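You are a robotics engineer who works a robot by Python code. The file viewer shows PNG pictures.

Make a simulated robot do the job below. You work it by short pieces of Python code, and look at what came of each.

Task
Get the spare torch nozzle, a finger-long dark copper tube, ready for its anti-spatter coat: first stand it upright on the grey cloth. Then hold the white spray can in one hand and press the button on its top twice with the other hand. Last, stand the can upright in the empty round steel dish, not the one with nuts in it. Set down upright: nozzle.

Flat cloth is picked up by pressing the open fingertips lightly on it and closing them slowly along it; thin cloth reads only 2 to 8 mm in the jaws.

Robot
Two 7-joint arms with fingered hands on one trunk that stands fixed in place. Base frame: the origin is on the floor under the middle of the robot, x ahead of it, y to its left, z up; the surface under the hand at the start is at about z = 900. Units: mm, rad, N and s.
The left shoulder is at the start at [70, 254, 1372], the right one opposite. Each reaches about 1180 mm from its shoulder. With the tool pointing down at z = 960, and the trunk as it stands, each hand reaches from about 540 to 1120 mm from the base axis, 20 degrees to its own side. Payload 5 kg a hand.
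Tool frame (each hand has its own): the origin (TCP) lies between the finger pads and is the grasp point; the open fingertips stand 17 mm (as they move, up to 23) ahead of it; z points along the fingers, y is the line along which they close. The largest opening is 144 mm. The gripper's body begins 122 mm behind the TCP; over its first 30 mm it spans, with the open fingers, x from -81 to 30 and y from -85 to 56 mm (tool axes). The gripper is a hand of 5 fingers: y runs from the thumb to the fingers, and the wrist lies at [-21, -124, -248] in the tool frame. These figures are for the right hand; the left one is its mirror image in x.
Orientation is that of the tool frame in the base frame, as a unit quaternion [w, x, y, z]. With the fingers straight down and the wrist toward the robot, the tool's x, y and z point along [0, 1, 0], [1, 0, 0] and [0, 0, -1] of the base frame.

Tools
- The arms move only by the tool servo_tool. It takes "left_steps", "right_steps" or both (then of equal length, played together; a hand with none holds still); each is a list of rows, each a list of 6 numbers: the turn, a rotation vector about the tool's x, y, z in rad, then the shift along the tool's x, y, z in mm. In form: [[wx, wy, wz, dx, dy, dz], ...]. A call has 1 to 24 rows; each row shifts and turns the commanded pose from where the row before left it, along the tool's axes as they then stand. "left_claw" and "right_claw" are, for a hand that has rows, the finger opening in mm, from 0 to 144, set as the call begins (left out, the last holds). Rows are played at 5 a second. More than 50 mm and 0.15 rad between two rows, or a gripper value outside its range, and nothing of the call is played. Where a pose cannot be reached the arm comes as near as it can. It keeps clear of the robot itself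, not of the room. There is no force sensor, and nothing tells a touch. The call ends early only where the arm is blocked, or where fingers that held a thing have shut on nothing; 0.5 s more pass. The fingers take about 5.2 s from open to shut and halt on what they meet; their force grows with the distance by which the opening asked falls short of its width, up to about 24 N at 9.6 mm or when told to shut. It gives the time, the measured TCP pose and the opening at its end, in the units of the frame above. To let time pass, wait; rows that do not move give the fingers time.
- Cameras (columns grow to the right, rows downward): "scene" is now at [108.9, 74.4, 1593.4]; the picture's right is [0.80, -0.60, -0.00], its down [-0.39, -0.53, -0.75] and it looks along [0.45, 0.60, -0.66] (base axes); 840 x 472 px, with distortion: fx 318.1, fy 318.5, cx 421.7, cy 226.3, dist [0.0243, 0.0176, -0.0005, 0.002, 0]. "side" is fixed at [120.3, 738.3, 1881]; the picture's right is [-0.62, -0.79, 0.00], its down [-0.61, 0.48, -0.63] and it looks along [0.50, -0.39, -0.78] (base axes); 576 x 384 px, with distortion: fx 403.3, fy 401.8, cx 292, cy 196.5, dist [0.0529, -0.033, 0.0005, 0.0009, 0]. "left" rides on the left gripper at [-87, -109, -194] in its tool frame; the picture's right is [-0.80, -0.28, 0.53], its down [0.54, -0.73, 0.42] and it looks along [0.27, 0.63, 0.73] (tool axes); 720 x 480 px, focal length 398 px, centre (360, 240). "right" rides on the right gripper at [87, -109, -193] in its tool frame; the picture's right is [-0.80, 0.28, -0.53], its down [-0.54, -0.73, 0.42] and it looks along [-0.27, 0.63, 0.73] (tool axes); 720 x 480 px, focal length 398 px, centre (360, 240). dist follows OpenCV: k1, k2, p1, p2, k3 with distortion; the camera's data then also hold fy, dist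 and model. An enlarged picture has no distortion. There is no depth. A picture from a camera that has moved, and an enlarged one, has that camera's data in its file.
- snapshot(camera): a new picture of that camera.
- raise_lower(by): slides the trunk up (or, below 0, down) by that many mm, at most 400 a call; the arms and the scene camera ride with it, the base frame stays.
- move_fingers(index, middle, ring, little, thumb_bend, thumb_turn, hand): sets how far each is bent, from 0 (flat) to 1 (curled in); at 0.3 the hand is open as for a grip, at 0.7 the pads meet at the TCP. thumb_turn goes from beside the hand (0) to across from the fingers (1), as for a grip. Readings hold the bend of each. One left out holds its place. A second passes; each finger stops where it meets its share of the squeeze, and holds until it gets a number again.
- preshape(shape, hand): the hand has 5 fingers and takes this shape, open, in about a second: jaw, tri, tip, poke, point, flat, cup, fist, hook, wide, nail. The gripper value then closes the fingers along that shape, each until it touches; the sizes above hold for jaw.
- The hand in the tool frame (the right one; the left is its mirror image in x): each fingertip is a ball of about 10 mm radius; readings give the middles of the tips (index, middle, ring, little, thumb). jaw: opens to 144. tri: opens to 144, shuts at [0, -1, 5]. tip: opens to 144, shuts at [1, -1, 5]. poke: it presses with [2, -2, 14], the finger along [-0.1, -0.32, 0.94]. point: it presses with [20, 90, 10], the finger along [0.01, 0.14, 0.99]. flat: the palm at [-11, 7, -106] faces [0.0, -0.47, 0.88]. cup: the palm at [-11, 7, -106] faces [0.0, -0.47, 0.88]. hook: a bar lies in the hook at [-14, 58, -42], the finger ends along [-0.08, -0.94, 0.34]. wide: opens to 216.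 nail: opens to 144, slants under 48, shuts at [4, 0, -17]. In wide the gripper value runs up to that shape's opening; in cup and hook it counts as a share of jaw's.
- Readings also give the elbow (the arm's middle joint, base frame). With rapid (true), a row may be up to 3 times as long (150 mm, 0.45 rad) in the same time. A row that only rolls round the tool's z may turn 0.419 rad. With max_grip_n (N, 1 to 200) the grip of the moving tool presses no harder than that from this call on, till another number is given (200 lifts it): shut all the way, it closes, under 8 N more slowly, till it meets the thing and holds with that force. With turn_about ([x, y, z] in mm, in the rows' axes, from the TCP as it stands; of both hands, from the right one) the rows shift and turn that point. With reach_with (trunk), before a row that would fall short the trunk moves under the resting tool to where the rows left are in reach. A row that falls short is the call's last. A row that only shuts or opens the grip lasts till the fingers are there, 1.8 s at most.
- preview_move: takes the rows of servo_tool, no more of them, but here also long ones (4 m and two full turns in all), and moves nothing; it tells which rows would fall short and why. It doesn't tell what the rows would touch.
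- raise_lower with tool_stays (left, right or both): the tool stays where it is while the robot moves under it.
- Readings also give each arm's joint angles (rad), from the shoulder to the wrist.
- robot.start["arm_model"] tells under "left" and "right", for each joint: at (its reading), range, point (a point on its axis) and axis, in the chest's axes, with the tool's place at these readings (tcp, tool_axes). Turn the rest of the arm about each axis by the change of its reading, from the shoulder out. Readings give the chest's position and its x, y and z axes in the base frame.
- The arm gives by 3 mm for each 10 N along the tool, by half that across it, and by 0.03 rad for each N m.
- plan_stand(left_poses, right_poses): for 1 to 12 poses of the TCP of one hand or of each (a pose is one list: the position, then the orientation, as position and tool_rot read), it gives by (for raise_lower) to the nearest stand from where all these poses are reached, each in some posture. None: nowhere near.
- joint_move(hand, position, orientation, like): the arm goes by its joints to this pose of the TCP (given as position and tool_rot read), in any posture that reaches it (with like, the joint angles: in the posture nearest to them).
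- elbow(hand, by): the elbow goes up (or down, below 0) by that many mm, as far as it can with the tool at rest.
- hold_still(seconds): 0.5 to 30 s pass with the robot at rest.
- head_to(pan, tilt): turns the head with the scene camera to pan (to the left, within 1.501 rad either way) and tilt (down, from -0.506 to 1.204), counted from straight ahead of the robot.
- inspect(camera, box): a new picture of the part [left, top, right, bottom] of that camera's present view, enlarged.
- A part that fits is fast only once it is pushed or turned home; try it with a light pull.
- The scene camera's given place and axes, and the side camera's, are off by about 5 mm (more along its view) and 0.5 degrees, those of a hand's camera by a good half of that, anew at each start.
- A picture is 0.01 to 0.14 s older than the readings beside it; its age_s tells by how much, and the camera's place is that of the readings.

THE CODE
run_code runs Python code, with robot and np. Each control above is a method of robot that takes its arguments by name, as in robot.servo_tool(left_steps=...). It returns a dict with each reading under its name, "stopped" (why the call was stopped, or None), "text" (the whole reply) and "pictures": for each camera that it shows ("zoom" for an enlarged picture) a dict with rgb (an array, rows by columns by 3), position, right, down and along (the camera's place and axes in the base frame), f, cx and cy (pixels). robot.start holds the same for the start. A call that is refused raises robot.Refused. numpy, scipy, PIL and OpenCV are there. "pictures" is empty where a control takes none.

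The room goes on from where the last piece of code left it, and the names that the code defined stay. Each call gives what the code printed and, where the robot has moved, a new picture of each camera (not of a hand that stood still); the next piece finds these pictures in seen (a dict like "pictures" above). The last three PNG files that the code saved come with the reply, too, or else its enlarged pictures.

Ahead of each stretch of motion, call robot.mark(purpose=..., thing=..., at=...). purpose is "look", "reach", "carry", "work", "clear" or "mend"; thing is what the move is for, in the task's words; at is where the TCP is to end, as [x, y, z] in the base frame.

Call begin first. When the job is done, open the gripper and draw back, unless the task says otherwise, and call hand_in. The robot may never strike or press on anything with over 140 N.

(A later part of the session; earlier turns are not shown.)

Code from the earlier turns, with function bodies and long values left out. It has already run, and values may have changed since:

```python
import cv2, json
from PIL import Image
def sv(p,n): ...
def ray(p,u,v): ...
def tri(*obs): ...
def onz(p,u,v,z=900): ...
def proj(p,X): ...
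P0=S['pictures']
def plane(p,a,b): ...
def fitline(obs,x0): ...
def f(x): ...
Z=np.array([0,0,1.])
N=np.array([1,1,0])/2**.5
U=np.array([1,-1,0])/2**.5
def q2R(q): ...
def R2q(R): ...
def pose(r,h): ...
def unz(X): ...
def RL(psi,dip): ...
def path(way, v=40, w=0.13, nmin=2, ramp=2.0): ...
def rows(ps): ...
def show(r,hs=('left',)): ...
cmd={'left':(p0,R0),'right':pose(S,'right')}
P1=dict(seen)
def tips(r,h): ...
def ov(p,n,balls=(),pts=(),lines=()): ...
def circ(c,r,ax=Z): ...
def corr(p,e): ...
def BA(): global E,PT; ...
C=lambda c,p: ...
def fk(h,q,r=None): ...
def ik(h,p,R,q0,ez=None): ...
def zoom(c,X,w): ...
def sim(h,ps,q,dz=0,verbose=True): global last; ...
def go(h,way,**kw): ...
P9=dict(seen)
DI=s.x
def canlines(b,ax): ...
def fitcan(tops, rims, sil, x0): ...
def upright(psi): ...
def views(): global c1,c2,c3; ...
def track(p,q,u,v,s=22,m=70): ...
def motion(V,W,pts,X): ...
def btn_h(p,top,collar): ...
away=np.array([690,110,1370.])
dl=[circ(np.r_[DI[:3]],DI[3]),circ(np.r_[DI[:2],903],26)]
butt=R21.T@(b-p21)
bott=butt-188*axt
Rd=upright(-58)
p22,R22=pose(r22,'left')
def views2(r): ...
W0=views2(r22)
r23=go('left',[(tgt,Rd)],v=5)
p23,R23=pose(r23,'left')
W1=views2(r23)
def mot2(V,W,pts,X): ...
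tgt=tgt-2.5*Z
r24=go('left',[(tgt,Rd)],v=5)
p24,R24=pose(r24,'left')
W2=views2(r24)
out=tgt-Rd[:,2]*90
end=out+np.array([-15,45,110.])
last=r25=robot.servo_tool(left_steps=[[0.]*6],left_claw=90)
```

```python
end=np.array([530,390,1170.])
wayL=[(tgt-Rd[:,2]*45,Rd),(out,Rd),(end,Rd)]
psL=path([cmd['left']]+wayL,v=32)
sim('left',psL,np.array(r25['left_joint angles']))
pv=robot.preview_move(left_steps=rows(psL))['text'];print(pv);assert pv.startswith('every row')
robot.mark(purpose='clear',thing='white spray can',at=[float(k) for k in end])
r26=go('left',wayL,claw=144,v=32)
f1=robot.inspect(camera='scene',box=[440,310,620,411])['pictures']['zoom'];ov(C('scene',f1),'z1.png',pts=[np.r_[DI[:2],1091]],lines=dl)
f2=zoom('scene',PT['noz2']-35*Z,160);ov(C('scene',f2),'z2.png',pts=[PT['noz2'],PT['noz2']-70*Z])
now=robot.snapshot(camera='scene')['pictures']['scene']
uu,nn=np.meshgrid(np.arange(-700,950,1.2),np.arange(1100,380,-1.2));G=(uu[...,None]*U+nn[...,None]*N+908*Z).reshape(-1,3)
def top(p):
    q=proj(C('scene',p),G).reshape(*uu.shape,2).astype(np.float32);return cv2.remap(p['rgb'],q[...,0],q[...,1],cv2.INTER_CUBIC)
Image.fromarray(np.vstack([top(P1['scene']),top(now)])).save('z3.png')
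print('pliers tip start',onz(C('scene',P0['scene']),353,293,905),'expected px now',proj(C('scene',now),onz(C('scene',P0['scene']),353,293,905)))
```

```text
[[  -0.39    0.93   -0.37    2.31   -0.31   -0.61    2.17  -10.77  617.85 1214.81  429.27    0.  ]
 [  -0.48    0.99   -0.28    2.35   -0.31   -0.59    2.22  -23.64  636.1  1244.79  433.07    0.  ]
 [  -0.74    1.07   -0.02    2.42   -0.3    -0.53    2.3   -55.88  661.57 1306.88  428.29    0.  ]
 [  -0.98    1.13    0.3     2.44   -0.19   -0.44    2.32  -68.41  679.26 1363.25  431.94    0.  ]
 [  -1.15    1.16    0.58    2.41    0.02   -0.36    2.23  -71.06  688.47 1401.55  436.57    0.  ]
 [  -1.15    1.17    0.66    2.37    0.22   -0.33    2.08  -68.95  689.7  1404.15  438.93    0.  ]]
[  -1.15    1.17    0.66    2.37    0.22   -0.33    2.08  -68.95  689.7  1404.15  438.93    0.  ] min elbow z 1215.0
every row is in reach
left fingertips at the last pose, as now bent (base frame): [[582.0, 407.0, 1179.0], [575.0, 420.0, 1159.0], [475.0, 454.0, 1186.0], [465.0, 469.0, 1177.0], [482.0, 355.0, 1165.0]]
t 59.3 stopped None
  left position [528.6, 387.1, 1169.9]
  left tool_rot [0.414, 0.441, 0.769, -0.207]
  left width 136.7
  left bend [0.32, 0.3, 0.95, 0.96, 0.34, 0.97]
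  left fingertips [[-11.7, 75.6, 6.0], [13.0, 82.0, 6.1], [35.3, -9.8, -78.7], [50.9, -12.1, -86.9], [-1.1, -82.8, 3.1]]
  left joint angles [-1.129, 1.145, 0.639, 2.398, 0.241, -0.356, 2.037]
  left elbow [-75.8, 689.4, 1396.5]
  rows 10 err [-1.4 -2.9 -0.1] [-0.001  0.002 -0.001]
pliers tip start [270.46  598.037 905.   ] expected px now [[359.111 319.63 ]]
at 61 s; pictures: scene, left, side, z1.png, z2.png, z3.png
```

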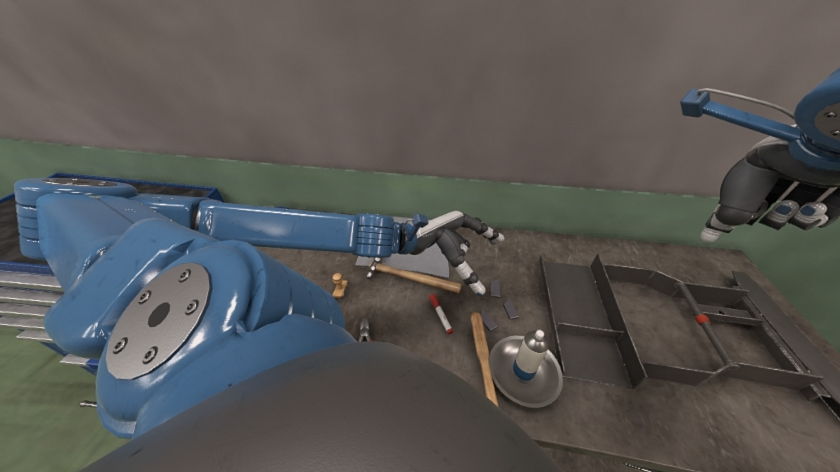

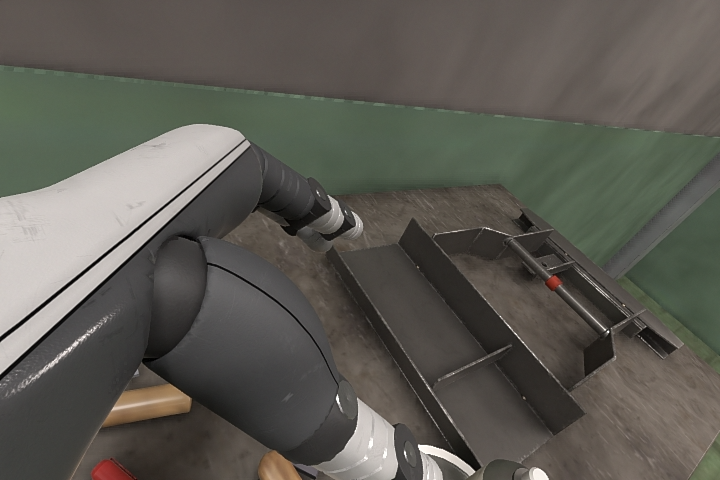

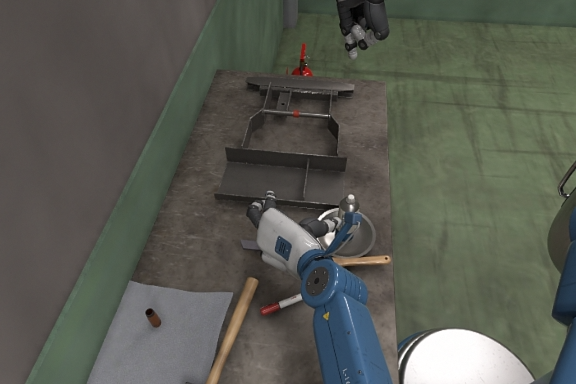

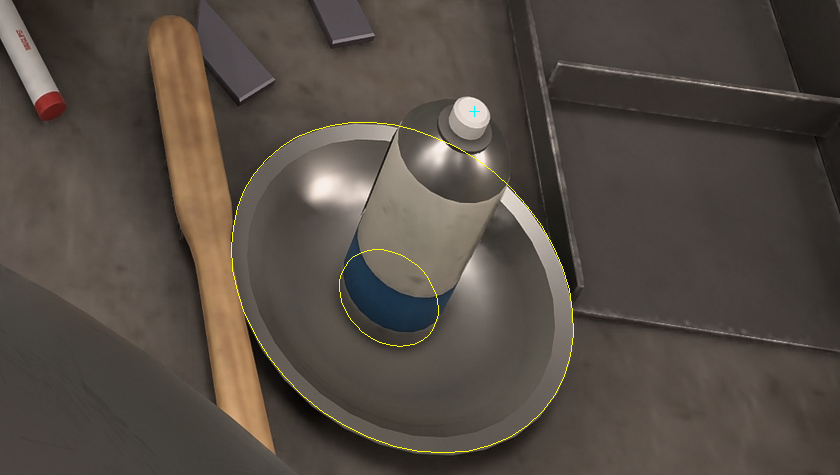

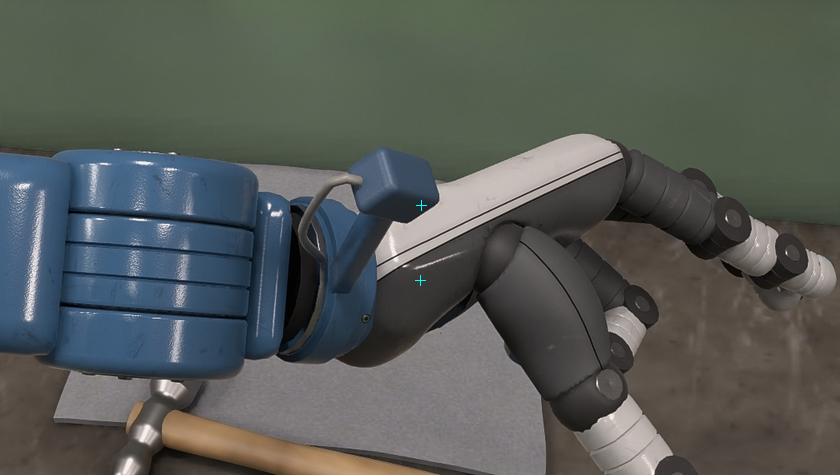

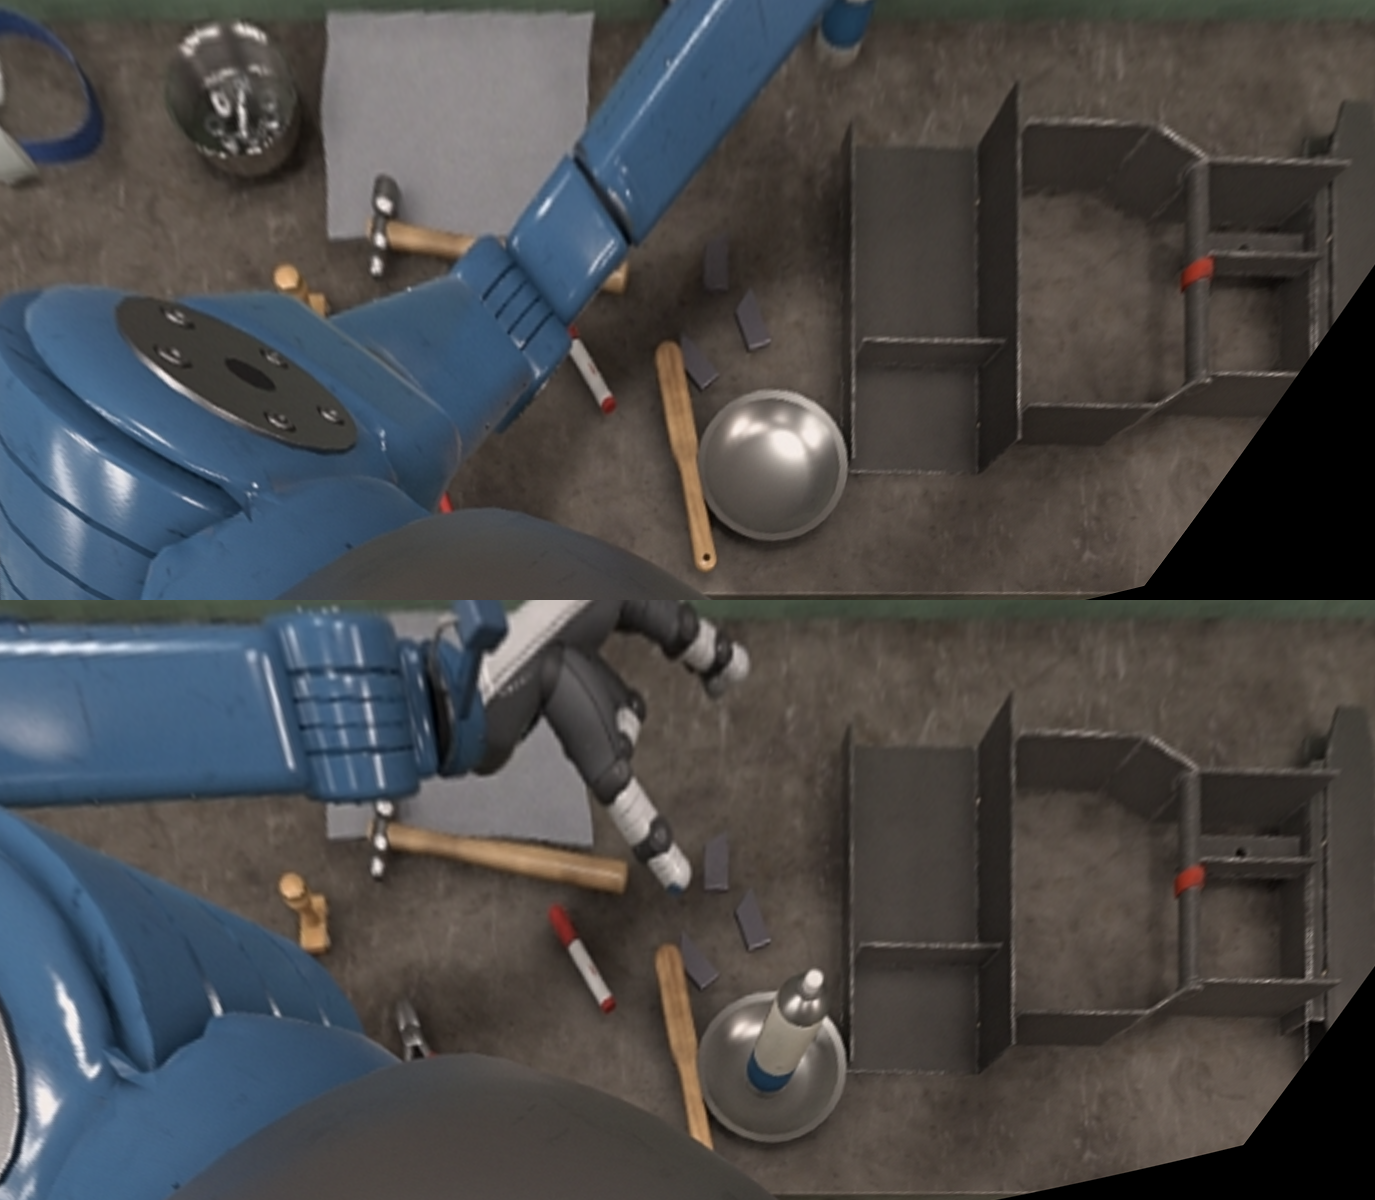

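```python
robot.mark(purpose='clear',thing='button on the spray can',at=[float(k) for k in away])
last=r27=robot.preshape(shape='jaw',hand='right');print(r27['stopped'],r27['right_width'],r27['left_width'])
g1=zoom('side',PT['noz2']-35*Z,150);ov(C('side',g1),'z1.png',pts=[PT['noz2'],PT['noz2']-70*Z])
uu,nn=np.meshgrid(np.arange(-330,-60,.6),np.arange(680,420,-.6));G=(uu[...,None]*U+nn[...,None]*N+908*Z).reshape(-1,3)
def top(c,p):
    q=proj(C(c,p),G).reshape(*uu.shape,2).astype(np.float32);return cv2.remap(p['rgb'],q[...,0],q[...,1],cv2.INTER_CUBIC)
Image.fromarray(np.vstack([np.hstack([top('scene',P0['scene']),top('scene',now)]),np.hstack([top('side',P1['side']),top('side',P9['side'])])])).save('z2.png')
```

```text
None 134.2 136.7
at 64 s; pictures: scene, right, side, z1.png, z2.png
```

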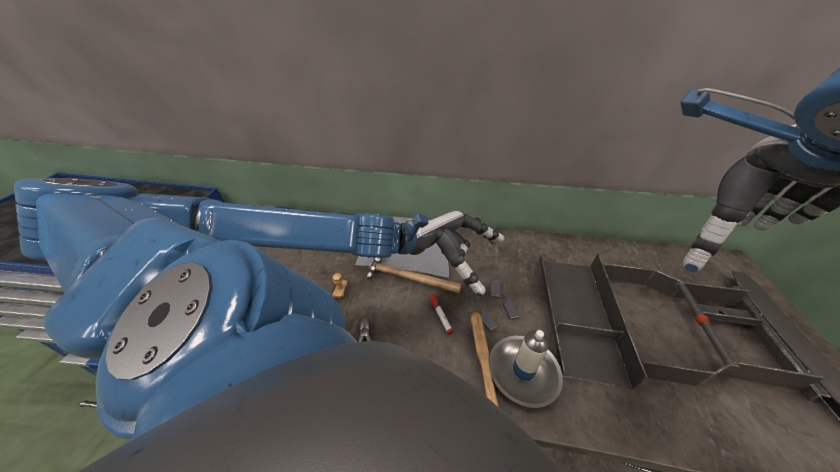

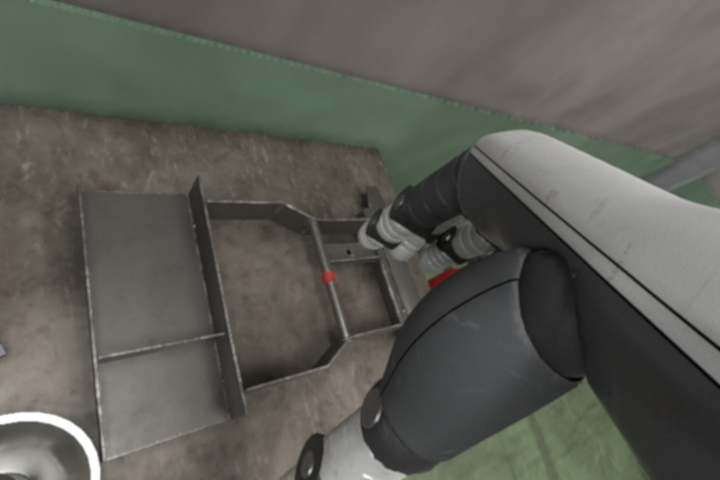

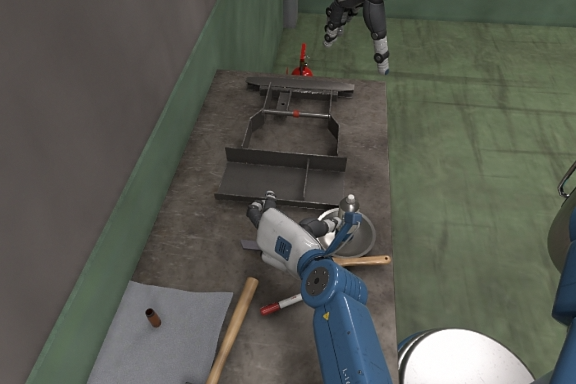

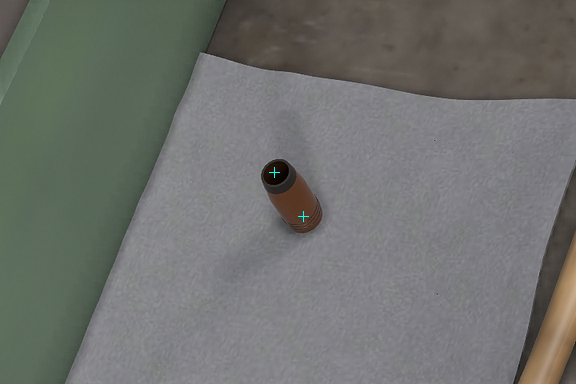

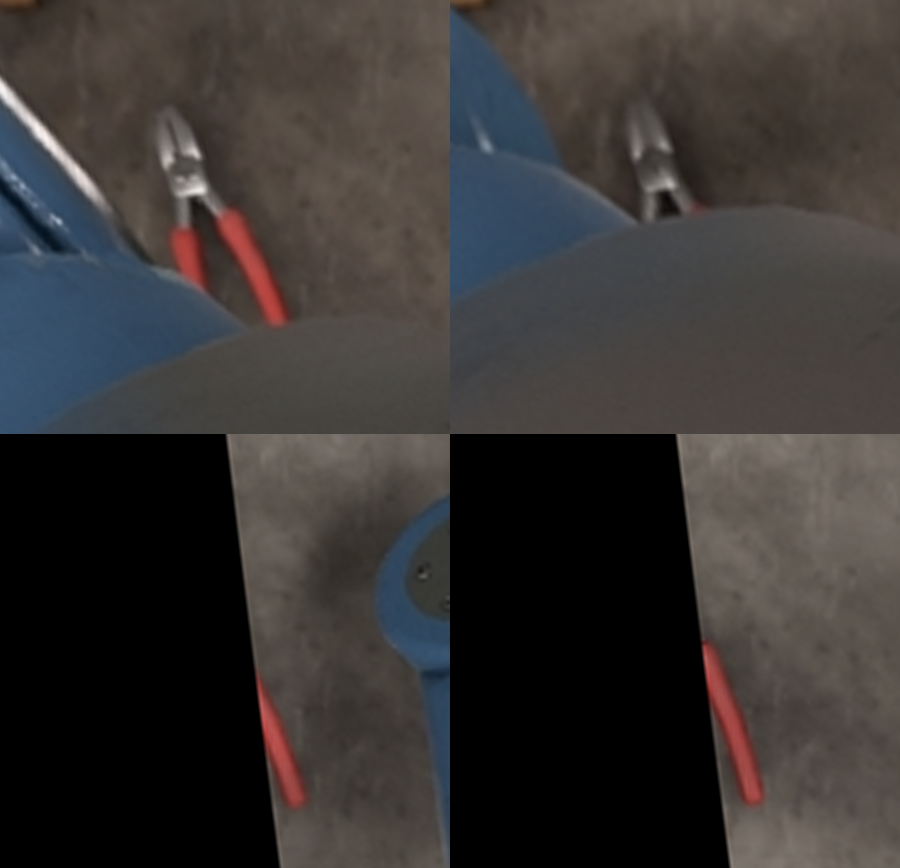

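Request:
hand_in()

```text
Handed in.
```

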